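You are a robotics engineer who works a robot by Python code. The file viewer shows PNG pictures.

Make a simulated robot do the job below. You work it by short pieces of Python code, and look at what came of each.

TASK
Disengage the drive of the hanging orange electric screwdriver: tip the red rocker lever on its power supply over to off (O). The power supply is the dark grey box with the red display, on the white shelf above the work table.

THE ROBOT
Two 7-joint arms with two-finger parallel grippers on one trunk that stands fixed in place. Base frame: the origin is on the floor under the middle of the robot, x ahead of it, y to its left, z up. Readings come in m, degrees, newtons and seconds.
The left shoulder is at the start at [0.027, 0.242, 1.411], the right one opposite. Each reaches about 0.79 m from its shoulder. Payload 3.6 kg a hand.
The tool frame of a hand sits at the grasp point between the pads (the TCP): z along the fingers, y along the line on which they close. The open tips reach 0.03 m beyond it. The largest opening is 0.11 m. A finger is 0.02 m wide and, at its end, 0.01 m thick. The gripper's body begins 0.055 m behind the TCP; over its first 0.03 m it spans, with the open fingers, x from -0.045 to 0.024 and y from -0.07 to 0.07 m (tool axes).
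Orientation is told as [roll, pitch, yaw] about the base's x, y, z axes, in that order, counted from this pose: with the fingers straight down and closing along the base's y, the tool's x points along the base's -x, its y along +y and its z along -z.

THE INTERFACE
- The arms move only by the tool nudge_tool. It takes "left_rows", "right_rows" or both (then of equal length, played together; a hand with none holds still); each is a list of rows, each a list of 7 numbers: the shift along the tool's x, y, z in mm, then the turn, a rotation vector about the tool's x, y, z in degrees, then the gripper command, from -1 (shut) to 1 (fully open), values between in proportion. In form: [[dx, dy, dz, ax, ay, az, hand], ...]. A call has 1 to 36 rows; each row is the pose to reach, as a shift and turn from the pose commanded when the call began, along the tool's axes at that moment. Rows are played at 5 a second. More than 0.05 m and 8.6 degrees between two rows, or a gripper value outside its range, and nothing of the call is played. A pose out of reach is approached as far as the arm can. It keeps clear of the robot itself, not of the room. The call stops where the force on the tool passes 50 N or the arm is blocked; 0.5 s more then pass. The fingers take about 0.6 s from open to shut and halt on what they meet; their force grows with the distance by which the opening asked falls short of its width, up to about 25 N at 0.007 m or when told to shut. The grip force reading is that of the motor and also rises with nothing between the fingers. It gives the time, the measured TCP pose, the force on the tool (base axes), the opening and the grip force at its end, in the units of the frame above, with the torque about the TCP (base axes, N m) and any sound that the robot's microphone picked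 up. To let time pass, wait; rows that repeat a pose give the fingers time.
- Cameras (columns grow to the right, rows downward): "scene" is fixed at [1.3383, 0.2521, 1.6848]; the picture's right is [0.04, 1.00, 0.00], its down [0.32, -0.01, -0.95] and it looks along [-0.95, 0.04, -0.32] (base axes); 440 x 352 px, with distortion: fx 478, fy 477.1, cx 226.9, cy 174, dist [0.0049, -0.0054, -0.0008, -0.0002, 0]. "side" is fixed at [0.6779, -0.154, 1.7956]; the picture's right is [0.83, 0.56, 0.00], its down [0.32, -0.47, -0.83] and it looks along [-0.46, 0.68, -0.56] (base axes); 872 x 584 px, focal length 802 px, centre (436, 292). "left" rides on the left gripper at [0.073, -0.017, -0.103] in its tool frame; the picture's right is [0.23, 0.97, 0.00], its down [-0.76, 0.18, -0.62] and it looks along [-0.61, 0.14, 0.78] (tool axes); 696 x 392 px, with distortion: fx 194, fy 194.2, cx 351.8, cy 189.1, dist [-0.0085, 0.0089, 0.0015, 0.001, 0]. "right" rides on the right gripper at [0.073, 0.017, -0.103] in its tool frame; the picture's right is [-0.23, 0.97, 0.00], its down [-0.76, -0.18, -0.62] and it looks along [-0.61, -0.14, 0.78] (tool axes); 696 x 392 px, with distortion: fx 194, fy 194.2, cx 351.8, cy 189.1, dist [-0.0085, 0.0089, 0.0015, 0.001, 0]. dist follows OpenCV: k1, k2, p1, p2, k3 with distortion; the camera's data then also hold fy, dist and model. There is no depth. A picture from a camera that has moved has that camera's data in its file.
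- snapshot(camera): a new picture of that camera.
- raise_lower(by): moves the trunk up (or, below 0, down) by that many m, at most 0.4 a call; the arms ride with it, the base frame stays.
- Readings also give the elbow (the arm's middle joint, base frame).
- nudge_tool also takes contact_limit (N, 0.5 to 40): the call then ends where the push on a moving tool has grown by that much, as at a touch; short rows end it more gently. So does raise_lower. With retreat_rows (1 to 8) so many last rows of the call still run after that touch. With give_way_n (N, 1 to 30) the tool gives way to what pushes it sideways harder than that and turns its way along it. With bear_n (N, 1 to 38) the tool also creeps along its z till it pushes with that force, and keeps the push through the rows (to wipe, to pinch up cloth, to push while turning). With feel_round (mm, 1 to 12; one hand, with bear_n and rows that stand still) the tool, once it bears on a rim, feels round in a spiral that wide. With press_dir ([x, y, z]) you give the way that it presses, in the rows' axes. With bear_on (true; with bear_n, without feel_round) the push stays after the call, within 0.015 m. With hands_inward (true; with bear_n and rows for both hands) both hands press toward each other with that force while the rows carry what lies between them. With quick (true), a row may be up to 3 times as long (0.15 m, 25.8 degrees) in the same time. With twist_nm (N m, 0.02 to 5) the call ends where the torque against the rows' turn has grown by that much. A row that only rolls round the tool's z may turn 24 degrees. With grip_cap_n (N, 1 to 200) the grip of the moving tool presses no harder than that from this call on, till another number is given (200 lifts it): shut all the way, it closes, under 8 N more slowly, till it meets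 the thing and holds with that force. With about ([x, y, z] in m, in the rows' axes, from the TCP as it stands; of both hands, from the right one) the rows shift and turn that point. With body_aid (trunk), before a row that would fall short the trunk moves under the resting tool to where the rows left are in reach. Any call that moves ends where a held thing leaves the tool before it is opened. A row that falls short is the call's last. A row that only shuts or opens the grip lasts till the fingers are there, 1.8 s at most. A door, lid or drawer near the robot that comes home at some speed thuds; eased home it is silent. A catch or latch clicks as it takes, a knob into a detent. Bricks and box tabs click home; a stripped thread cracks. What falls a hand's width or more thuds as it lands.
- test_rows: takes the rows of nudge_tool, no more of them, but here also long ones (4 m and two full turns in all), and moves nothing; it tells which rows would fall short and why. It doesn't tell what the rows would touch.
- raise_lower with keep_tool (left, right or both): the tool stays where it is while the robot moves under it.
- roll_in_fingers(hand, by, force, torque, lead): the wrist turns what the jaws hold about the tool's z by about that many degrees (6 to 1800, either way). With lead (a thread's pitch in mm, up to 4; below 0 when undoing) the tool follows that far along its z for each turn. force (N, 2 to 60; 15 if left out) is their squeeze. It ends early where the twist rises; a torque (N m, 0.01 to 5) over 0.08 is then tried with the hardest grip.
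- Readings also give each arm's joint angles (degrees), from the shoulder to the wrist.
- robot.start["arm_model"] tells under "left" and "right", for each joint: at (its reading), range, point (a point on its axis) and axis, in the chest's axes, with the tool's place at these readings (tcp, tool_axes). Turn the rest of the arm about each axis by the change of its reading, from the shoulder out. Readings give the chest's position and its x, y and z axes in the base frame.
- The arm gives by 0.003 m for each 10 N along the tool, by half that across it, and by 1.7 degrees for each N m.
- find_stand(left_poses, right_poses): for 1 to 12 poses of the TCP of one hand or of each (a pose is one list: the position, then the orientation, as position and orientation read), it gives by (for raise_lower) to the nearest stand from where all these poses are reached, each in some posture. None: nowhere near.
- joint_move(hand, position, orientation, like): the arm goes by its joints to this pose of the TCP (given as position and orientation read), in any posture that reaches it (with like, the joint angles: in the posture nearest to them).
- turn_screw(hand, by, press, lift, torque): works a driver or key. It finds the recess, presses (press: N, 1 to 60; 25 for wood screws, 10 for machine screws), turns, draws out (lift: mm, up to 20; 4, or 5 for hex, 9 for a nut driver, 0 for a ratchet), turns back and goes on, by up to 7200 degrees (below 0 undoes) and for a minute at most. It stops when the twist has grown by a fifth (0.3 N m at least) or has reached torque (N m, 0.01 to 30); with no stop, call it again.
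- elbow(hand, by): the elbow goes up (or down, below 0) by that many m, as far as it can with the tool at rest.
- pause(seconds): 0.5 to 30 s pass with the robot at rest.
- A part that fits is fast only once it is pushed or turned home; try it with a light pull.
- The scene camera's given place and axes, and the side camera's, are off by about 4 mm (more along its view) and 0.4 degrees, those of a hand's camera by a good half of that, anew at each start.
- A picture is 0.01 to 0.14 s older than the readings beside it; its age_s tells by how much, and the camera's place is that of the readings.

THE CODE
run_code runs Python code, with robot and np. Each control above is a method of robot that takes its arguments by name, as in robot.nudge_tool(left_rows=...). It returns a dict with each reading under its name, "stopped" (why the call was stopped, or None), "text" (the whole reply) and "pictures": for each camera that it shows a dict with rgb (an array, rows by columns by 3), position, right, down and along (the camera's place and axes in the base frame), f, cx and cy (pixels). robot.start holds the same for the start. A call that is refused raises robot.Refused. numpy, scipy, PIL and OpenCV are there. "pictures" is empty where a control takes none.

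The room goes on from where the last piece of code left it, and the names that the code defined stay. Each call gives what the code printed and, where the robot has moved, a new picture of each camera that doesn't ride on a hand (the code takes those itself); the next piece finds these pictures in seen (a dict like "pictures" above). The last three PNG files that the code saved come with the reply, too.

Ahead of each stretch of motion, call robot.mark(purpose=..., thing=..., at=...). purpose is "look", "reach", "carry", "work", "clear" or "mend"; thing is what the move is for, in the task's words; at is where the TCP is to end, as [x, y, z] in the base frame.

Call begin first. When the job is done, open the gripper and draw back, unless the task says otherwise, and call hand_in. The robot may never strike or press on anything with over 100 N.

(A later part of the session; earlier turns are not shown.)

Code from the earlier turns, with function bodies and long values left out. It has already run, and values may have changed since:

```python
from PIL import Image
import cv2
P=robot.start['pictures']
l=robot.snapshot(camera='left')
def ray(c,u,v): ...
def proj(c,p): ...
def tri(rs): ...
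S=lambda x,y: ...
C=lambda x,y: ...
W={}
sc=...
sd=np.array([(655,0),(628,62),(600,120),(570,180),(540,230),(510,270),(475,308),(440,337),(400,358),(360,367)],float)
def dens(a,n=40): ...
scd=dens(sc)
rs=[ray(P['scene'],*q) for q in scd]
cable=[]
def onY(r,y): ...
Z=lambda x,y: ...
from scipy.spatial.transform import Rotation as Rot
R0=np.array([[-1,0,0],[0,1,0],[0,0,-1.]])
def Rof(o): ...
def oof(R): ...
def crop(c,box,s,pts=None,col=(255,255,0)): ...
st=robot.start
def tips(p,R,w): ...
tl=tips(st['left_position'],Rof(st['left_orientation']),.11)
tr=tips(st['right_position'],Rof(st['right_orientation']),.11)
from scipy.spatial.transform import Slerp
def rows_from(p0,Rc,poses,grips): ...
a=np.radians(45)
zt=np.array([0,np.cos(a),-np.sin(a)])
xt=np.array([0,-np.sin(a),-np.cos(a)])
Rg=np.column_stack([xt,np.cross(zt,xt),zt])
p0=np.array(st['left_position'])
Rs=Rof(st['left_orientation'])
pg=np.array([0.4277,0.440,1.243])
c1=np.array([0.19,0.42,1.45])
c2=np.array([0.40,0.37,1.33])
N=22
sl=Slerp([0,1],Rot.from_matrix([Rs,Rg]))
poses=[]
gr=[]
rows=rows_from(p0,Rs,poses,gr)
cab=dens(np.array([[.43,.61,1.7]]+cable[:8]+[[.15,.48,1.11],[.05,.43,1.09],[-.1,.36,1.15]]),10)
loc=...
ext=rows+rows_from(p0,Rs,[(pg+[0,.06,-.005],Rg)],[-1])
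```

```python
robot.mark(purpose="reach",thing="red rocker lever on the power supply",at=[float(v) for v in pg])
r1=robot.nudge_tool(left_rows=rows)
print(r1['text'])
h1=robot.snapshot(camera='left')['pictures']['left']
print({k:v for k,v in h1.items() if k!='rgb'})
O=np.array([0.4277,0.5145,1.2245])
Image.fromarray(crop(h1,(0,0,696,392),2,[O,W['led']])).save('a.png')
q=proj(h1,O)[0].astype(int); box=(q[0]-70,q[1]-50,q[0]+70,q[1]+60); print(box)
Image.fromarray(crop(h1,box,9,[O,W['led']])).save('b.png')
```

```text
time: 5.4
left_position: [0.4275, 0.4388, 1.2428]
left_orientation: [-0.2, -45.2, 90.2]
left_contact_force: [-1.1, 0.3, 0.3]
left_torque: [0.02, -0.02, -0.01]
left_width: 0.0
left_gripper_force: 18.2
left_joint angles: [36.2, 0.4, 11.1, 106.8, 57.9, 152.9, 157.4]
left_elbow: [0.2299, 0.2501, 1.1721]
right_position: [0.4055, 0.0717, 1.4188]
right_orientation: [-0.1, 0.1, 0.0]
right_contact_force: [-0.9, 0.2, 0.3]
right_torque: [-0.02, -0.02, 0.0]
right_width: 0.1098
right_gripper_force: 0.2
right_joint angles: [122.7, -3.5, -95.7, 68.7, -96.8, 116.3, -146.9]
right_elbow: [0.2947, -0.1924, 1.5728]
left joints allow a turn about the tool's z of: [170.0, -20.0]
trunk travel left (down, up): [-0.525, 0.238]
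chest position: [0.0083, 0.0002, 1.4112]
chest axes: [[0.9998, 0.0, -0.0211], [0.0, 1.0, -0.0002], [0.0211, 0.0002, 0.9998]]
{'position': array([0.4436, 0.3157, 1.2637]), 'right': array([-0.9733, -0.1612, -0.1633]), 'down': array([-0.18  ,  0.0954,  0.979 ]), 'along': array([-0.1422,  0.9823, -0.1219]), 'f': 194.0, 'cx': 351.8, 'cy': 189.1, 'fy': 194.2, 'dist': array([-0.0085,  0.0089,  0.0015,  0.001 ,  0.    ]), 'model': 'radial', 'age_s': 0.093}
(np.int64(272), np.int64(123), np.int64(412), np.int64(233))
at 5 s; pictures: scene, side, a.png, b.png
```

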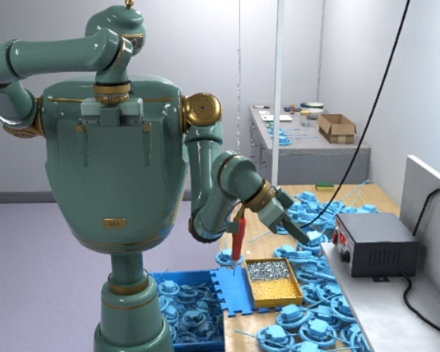

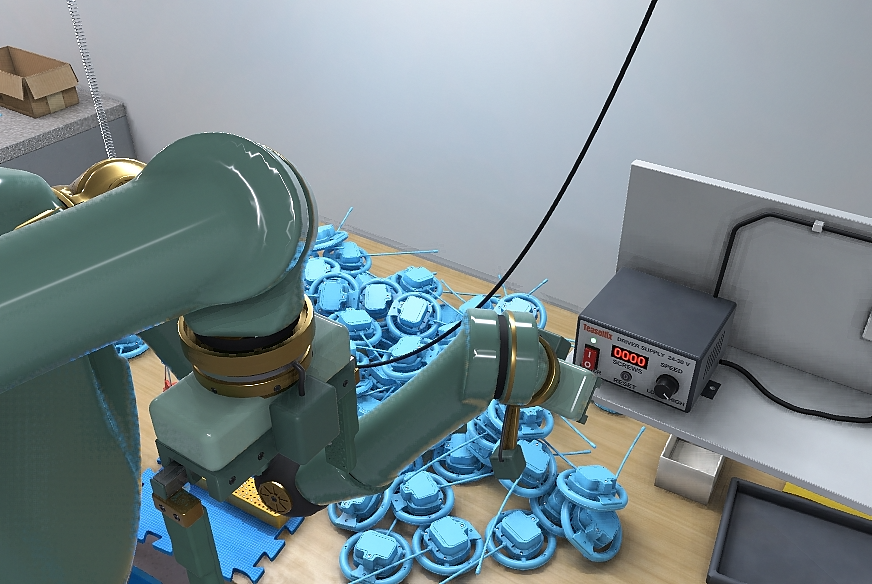

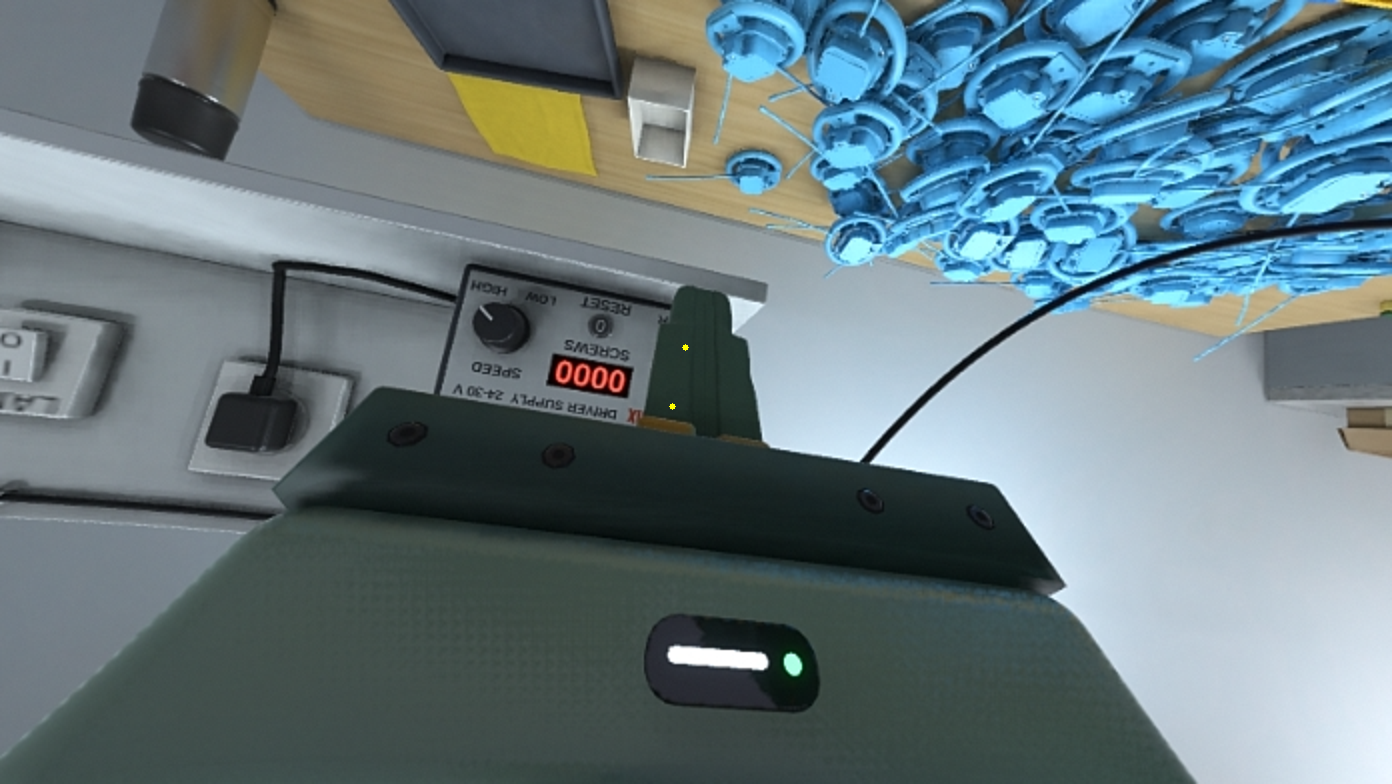

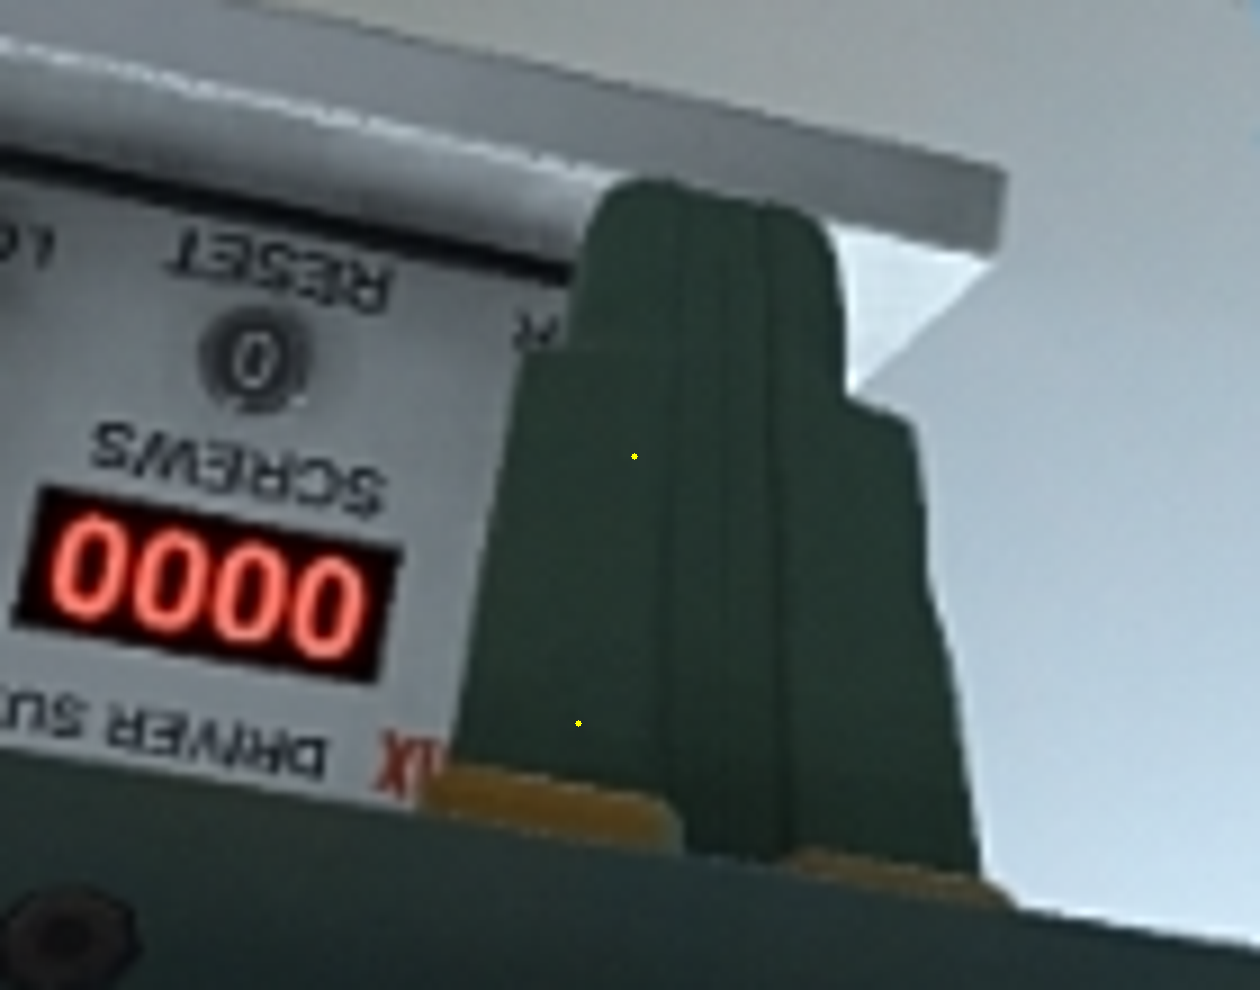

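```python
H=lambda x,y:ray(h1,272+x/9-.5,123+y/9-.5)
f2={'d_tl':((433,508),(378,685)),'d_tr':((654,584),(14,622)),'d_br':((641,657),(42,485)),'d_bl':((427,577),(403,549)),'reset':((514,699),(255,360)),'shelf':((58,705),(998,258))}
for k,(a_,b_) in f2.items():
    p,e=tri([S(*a_),H(*b_)]);print(k,p,np.array(e),'side on y=.5215',onY(S(*a_),.5215))
print('fbr',tri([S(888,915),ray(h1,468/2-.5,263/2-.5)]))
p1=np.array(r1['left_position']);R1=Rof(r1['left_orientation'])
tp=[p1+R1@np.array([sx*.01,sy*.01,.03]) for sx in(-1,1) for sy in(-1,0,1)]
print(np.array(tp))
Image.fromarray(crop(h1,(325,130,385,190),16,tp)).save('a.png')
Image.fromarray(crop(seen['scene'],(280,200,370,280),14,tp+[O])).save('b.png')
Image.fromarray(crop(h1,(210,110,390,220),8)).save('c.png')
```

```text
d_tl [0.4507 0.5229 1.2559] [0.0015 0.0015] side on y=.5215 [0.4498 0.5215 1.2577]
d_tr [0.4922 0.5239 1.256 ] [0.0016 0.0016] side on y=.5215 [0.4917 0.5215 1.2591]
d_br [0.4924 0.5231 1.2401] [0.0014 0.0014] side on y=.5215 [0.4919 0.5215 1.2424]
d_bl [0.451  0.5238 1.2395] [0.0013 0.0013] side on y=.5215 [0.4507 0.5215 1.2421]
reset [0.4716 0.5214 1.2214] [0.0015 0.0015] side on y=.5215 [0.4705 0.5215 1.2225]
shelf [0.3911 0.5008 1.197 ] [0.0011 0.0011] side on y=.5215 [0.3809 0.5215 1.1783]
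fbr (array([0.5436, 0.5255, 1.202 ]), [np.float64(0.001682483212574978), np.float64(0.0016824832125753612)])
[[0.4375 0.4671 1.2288]
 [0.4275 0.4671 1.2288]
 [0.4175 0.4671 1.2287]
 [0.4376 0.4531 1.2146]
 [0.4276 0.453  1.2146]
 [0.4176 0.453  1.2145]]
at 5 s; pictures: a.png, b.png, c.png
```

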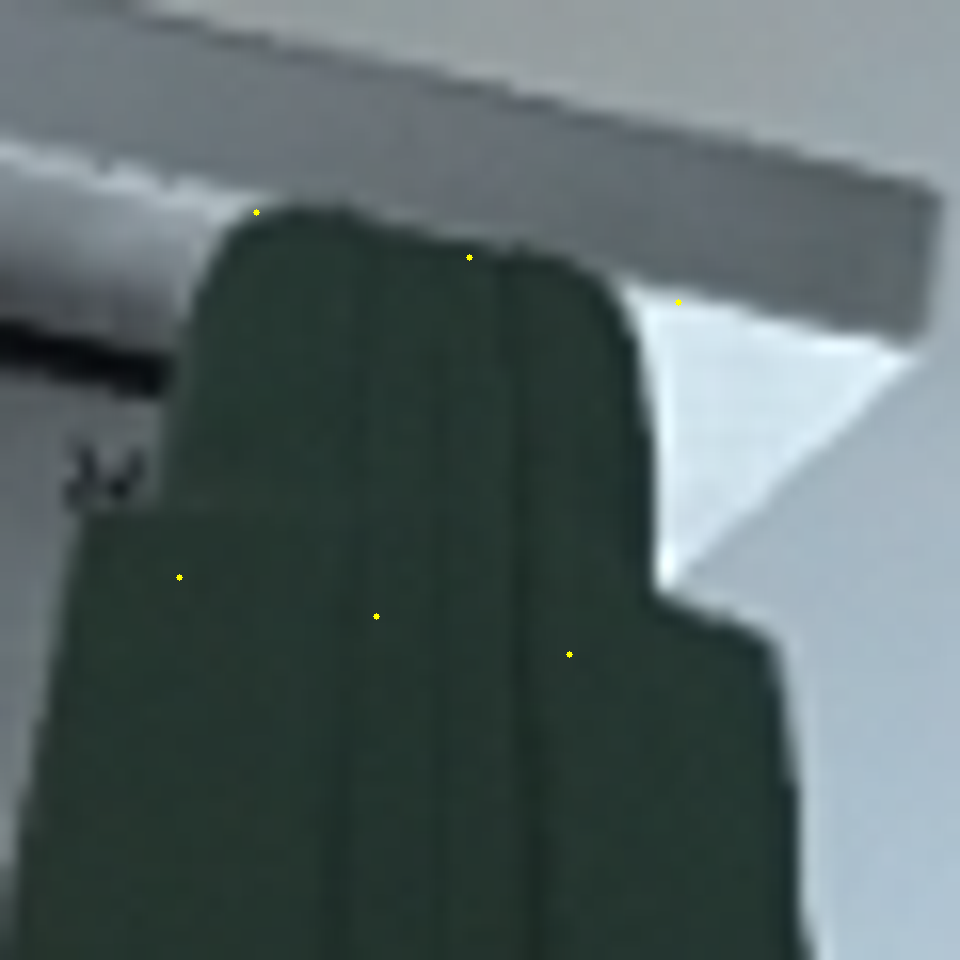

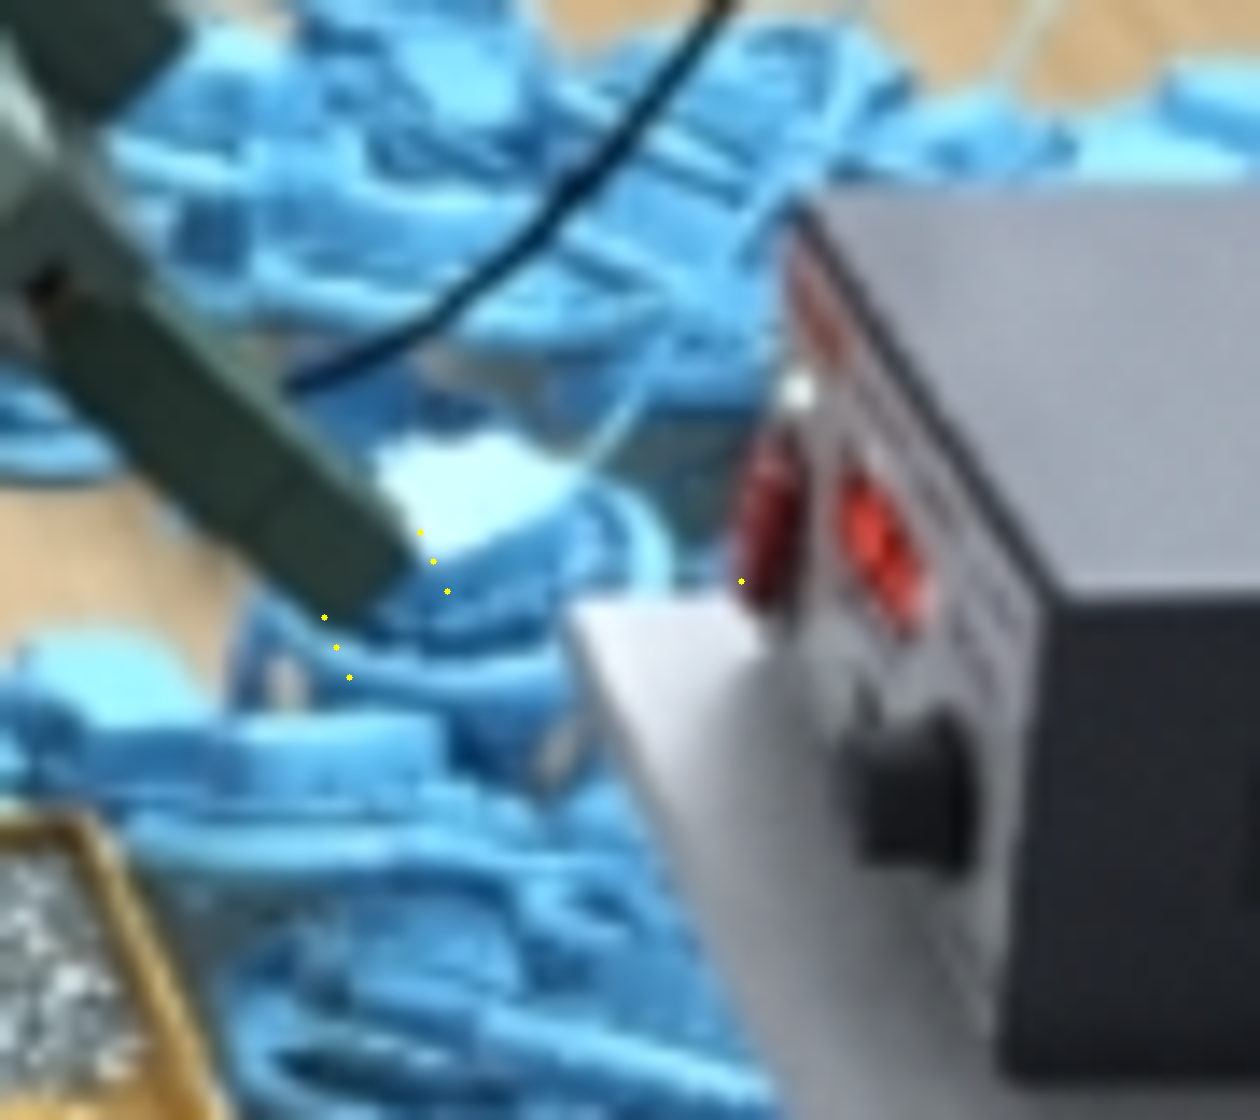

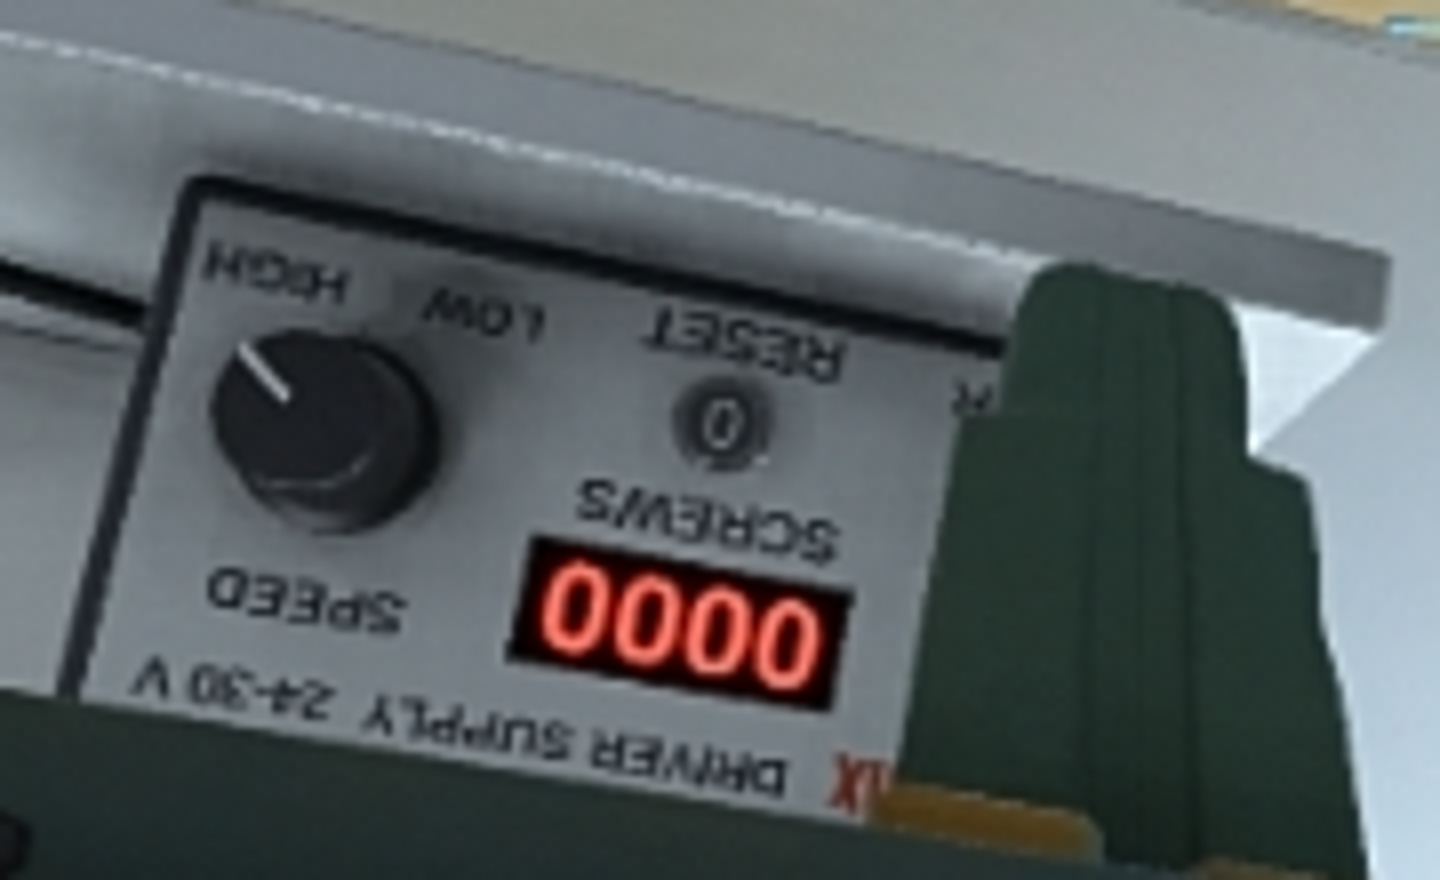

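```python
zt_=1.2357; xt_=0.4272
ys=[.445,.450,.455,.460,.465,.470,.475,.479,.483,.486,.488,.490,.492,.494,.4955,.497,.4985]
poses=[]
for y in ys:
    t=min(1,(y-pg[1])/0.030); t=t*t*(3-2*t)*.5+.5*t
    poses.append((np.array([pg[0]+(xt_-pg[0])*t,y,pg[2]+(zt_-pg[2])*t]),Rg))
rows2=rows_from(pg,Rg,poses,[-1]*len(poses))
t=robot.test_rows(left_rows=rows2)['text']; print(t)
if 'every row is in reach' in t:
    robot.mark(purpose="work",thing="red rocker lever on the power supply",at=[xt_,0.495,zt_])
    r2=robot.nudge_tool(left_rows=rows2,contact_limit=8)
    print(r2['text'])
    h2=robot.snapshot(camera='left')['pictures']['left']
    Image.fromarray(crop(h2,(180,90,420,240),6)).save('a.png')
    s2=robot.snapshot(camera='scene')['pictures']['scene']
    Image.fromarray(crop(s2,(280,200,370,280),14)).save('b.png')
```

```text
every row is in reach
time: 9.2
left_position: [0.4283, 0.4902, 1.2355]
left_orientation: [0.0, -44.8, 89.8]
left_contact_force: [-0.7, -3.7, 0.9]
left_torque: [-0.06, 0.0, 0.06]
left_width: 0.0
left_gripper_force: 18.3
left_joint angles: [35.5, 9.1, 13.5, 103.5, 70.1, 150.4, 161.5]
left_elbow: [0.2261, 0.2994, 1.1725]
right_position: [0.4046, 0.0696, 1.4186]
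right_orientation: [-0.1, 0.1, 0.0]
right_contact_force: [-0.4, 0.0, 0.1]
right_torque: [-0.02, 0.0, 0.03]
right_width: 0.1098
right_gripper_force: 0.0
right_joint angles: [122.7, -3.5, -95.7, 68.7, -96.8, 116.2, -146.9]
right_elbow: [0.2947, -0.1924, 1.5728]
left joints allow a turn about the tool's z of: [350.0, -10.0]
trunk travel left (down, up): [-0.525, 0.238]
chest position: [0.0077, -0.0016, 1.4115]
chest axes: [[0.9998, 0.0001, -0.021], [-0.0001, 1.0, 0.0006], [0.021, -0.0006, 0.9998]]
heard: click
stopped in row 16 (left hand): the force on the tool changed by as much as was asked; the commanded pose now lies on the row's line, as far along as the tool got
at 9 s; pictures: scene, side, a.png, b.png
```

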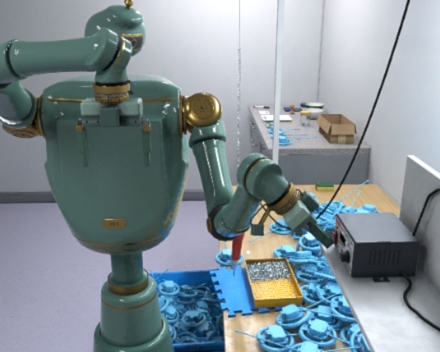

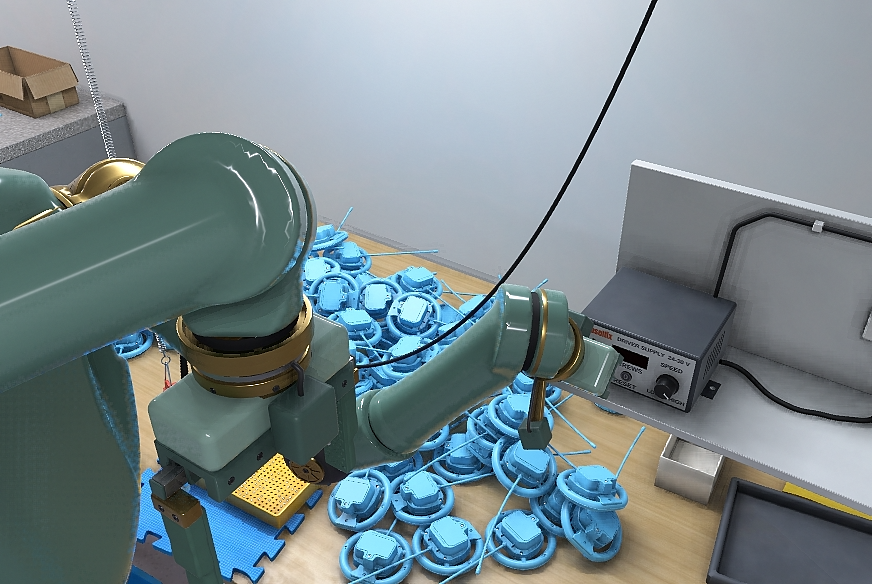

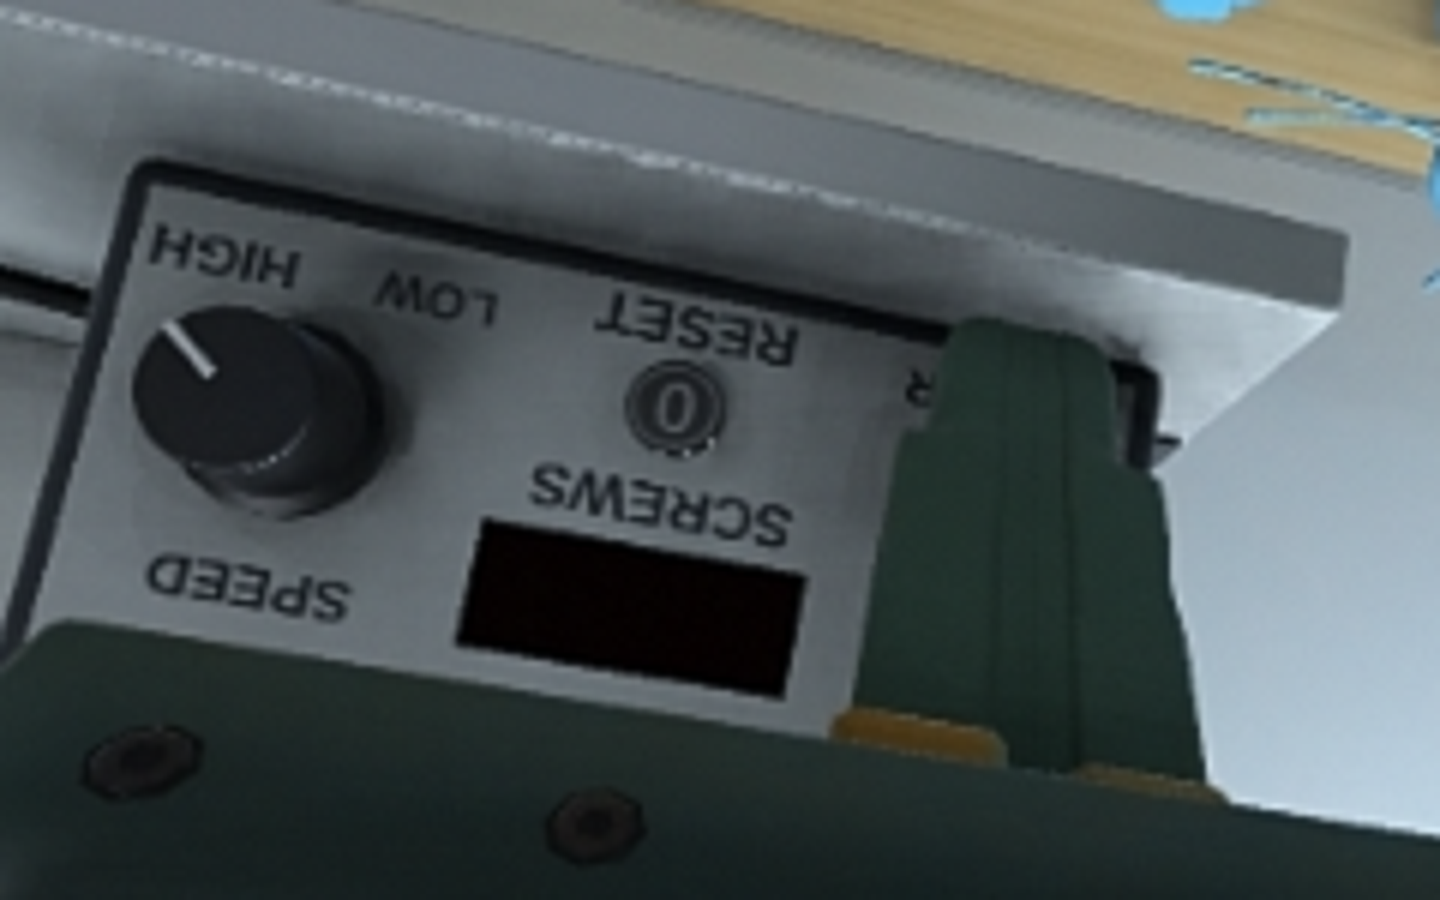

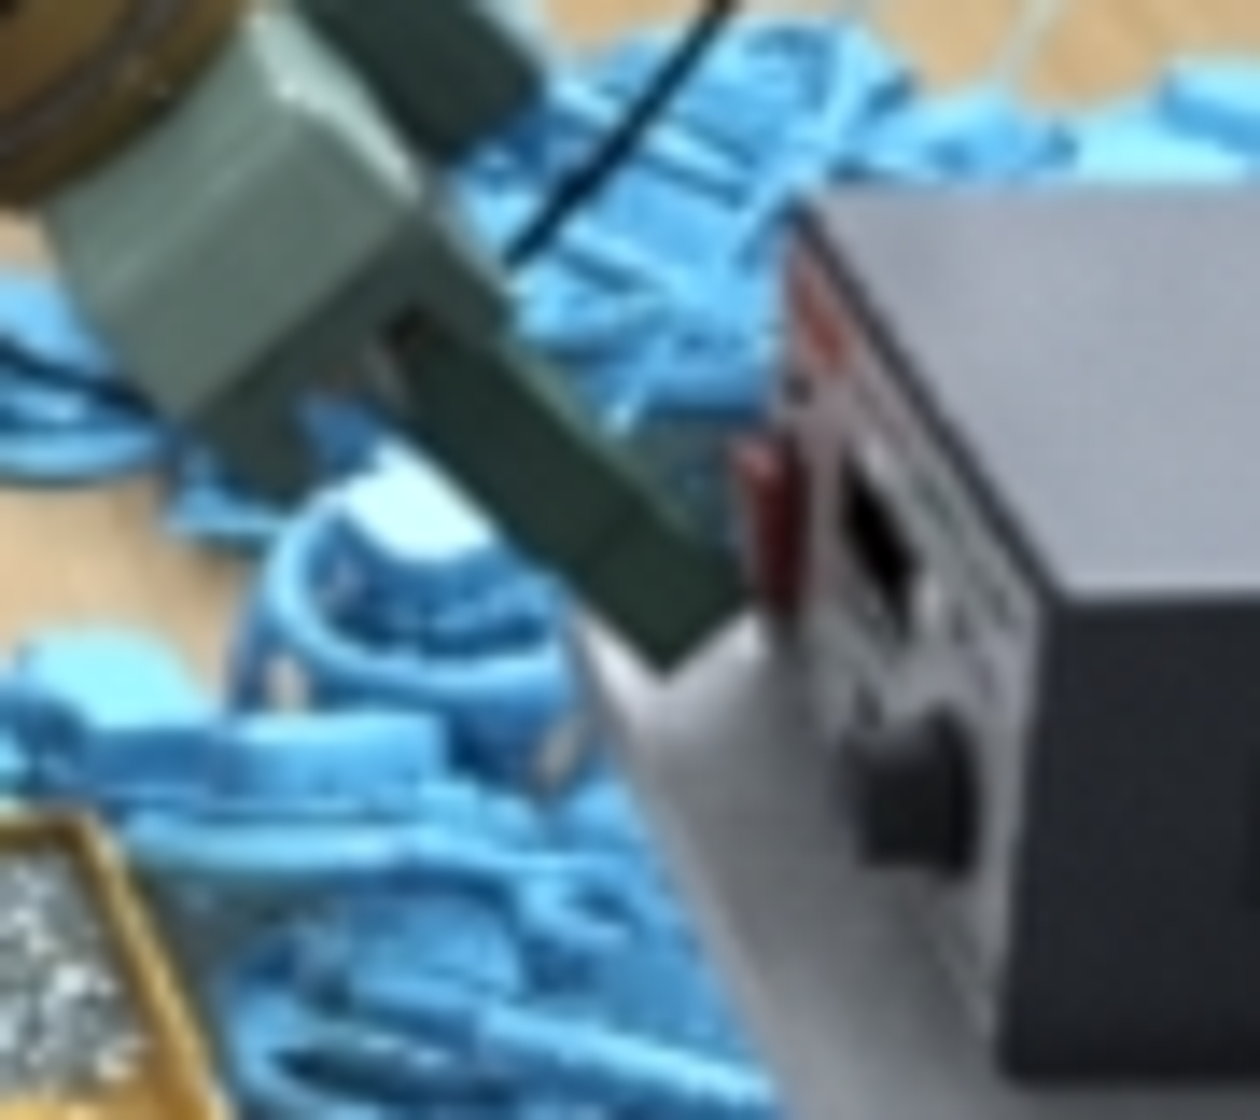

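```python
pc=np.array([xt_,0.4915,zt_])
dy=[.008,.022,.042,.064,.085,.102,.112]
poses=[(pc+[0,-d,0.15*max(0,d-.008)],Rg) for d in dy]
rows3=rows_from(pc,Rg,poses,[-1,-1,-1,-.4,.3,1,1])
t=robot.test_rows(left_rows=rows3)['text']; print(t)
if 'every row is in reach' in t:
    robot.mark(purpose="clear",thing="red rocker lever on the power supply",at=[float(v) for v in poses[-1][0]])
    r3=robot.nudge_tool(left_rows=rows3)
    print(r3['text'])
    h3=robot.snapshot(camera='left')['pictures']['left']
    Image.fromarray(crop(h3,(230,110,410,220),8)).save('a.png')
    s3=robot.snapshot(camera='side')['pictures']['side']
    Image.fromarray(crop(s3,(540,260,760,430),6)).save('b.png')
```

```text
every row is in reach
time: 11.1
left_position: [0.4277, 0.3816, 1.2524]
left_orientation: [0.0, -45.2, 90.0]
left_contact_force: [0.0, -0.7, -1.0]
left_torque: [0.02, 0.0, 0.02]
left_width: 0.1099
left_gripper_force: 0.0
left_joint angles: [37.2, -10.7, 9.4, 108.1, 49.1, 149.5, 158.9]
left_elbow: [0.2334, 0.1878, 1.1792]
right_position: [0.4055, 0.0716, 1.419]
right_orientation: [-0.1, 0.1, 0.0]
right_contact_force: [0.3, -0.4, -0.5]
right_torque: [-0.01, -0.01, -0.03]
right_width: 0.1098
right_gripper_force: 0.0
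right_joint angles: [122.7, -3.5, -95.7, 68.7, -96.8, 116.2, -146.8]
right_elbow: [0.2947, -0.1924, 1.5728]
left joints allow a turn about the tool's z of: [40.0, -20.0]
trunk travel left (down, up): [-0.525, 0.238]
chest position: [0.0084, -0.0001, 1.4118]
chest axes: [[0.9998, 0.0, -0.0211], [0.0, 1.0, -0.0002], [0.0211, 0.0002, 0.9998]]
at 11 s; pictures: scene, side, a.png, b.png
```

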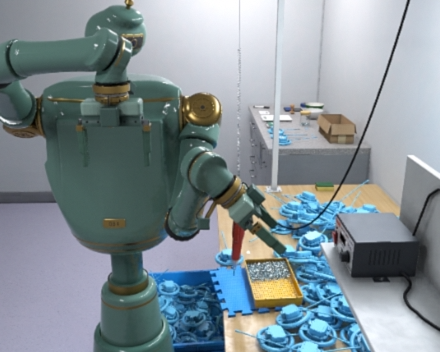

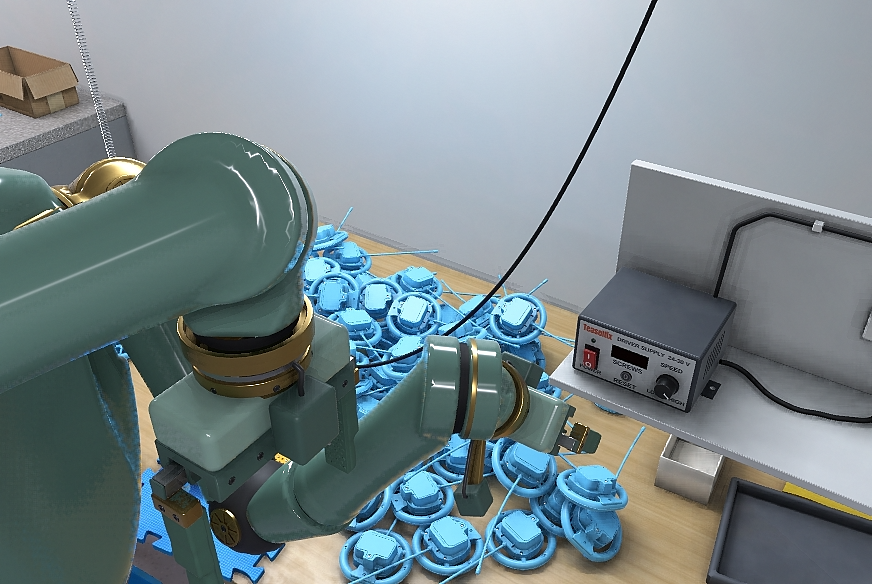

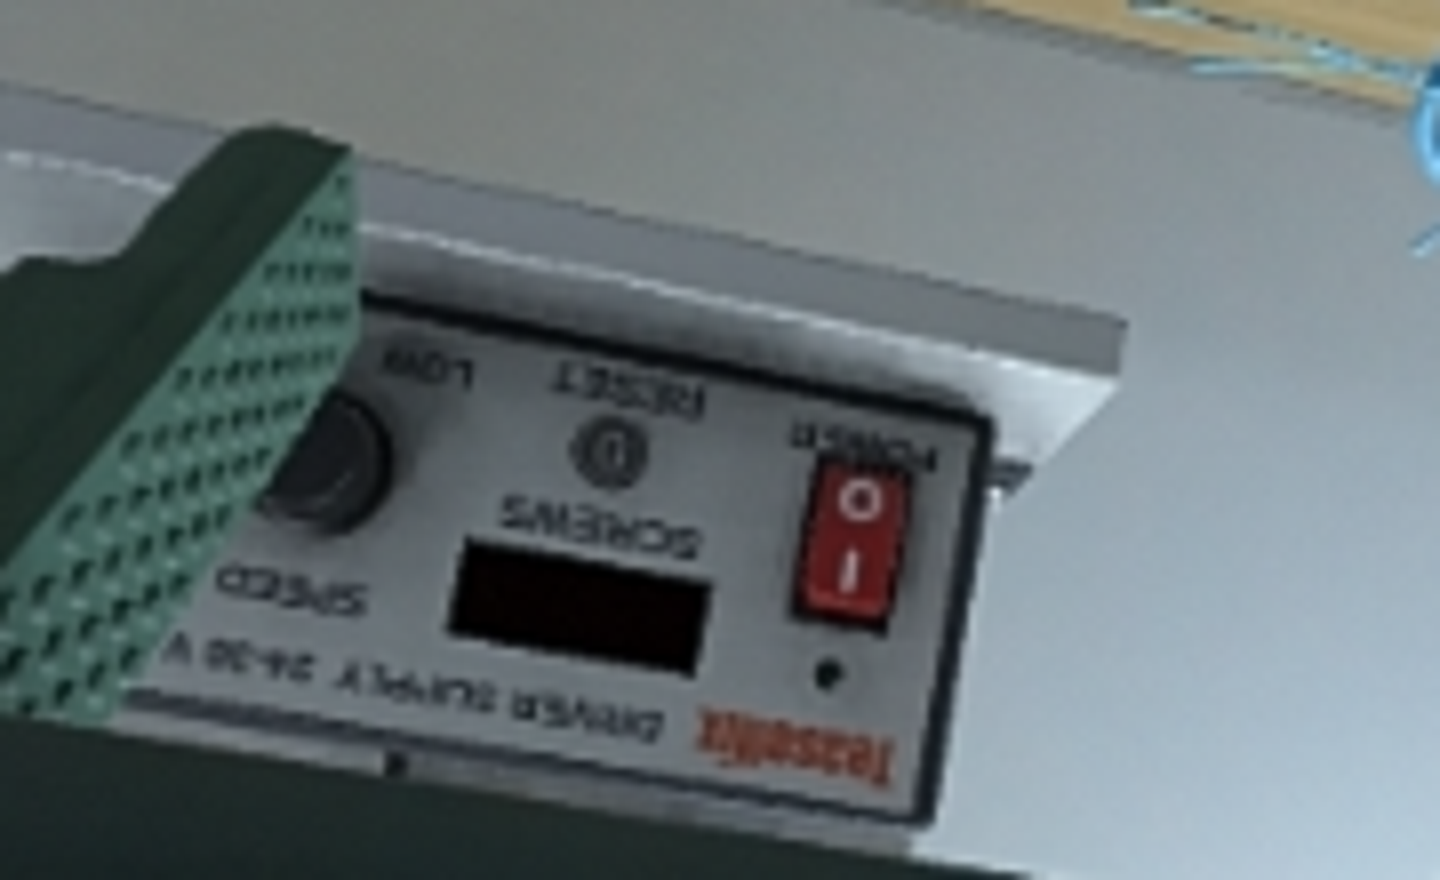

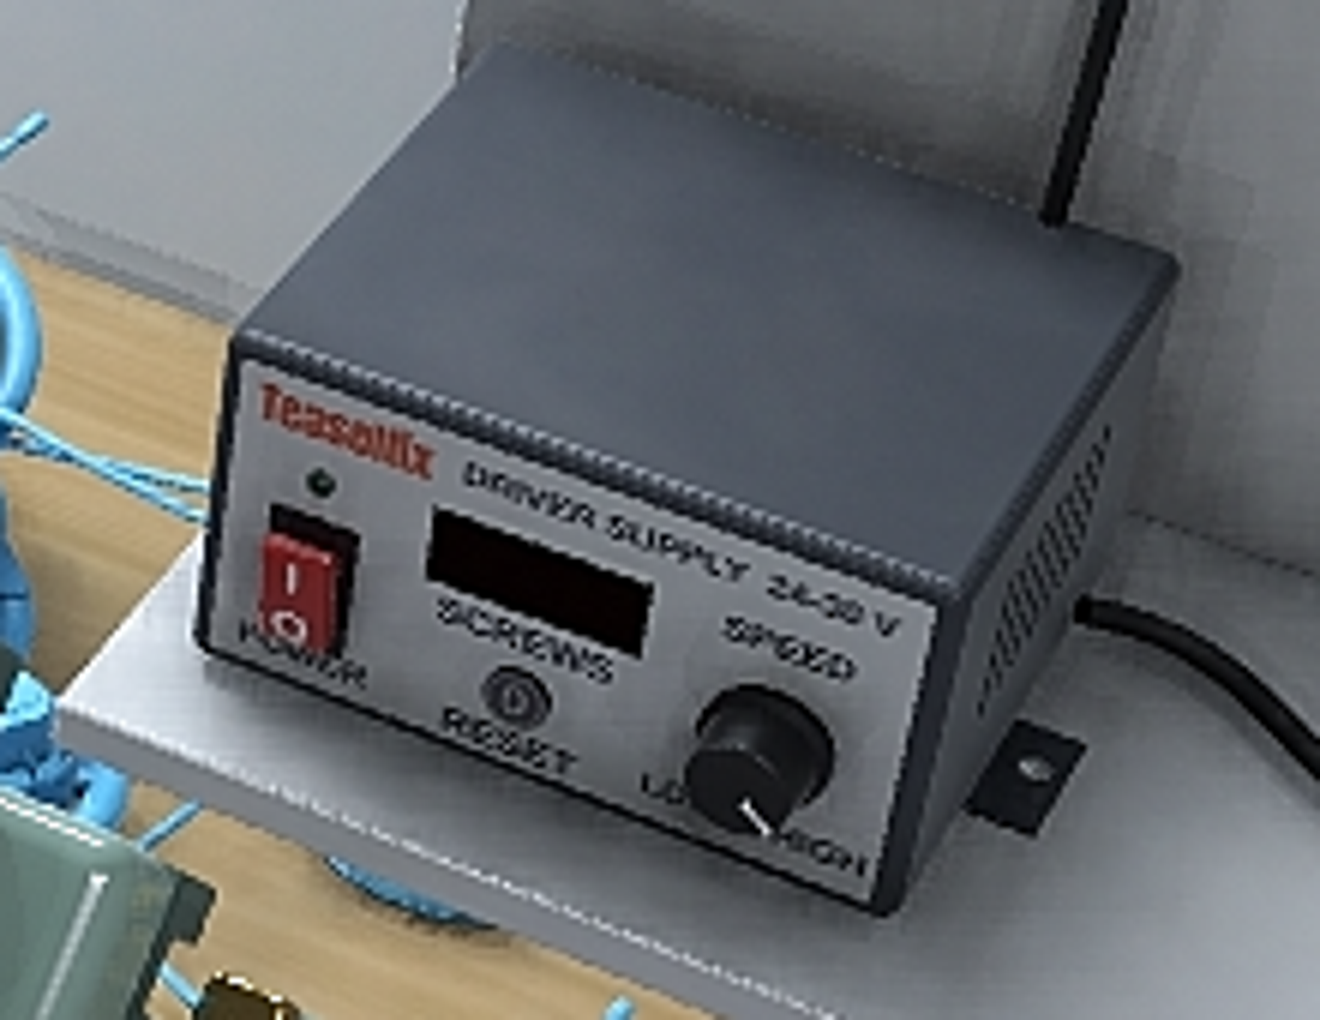

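Request:
hand_in()

```text
Handed in.
```

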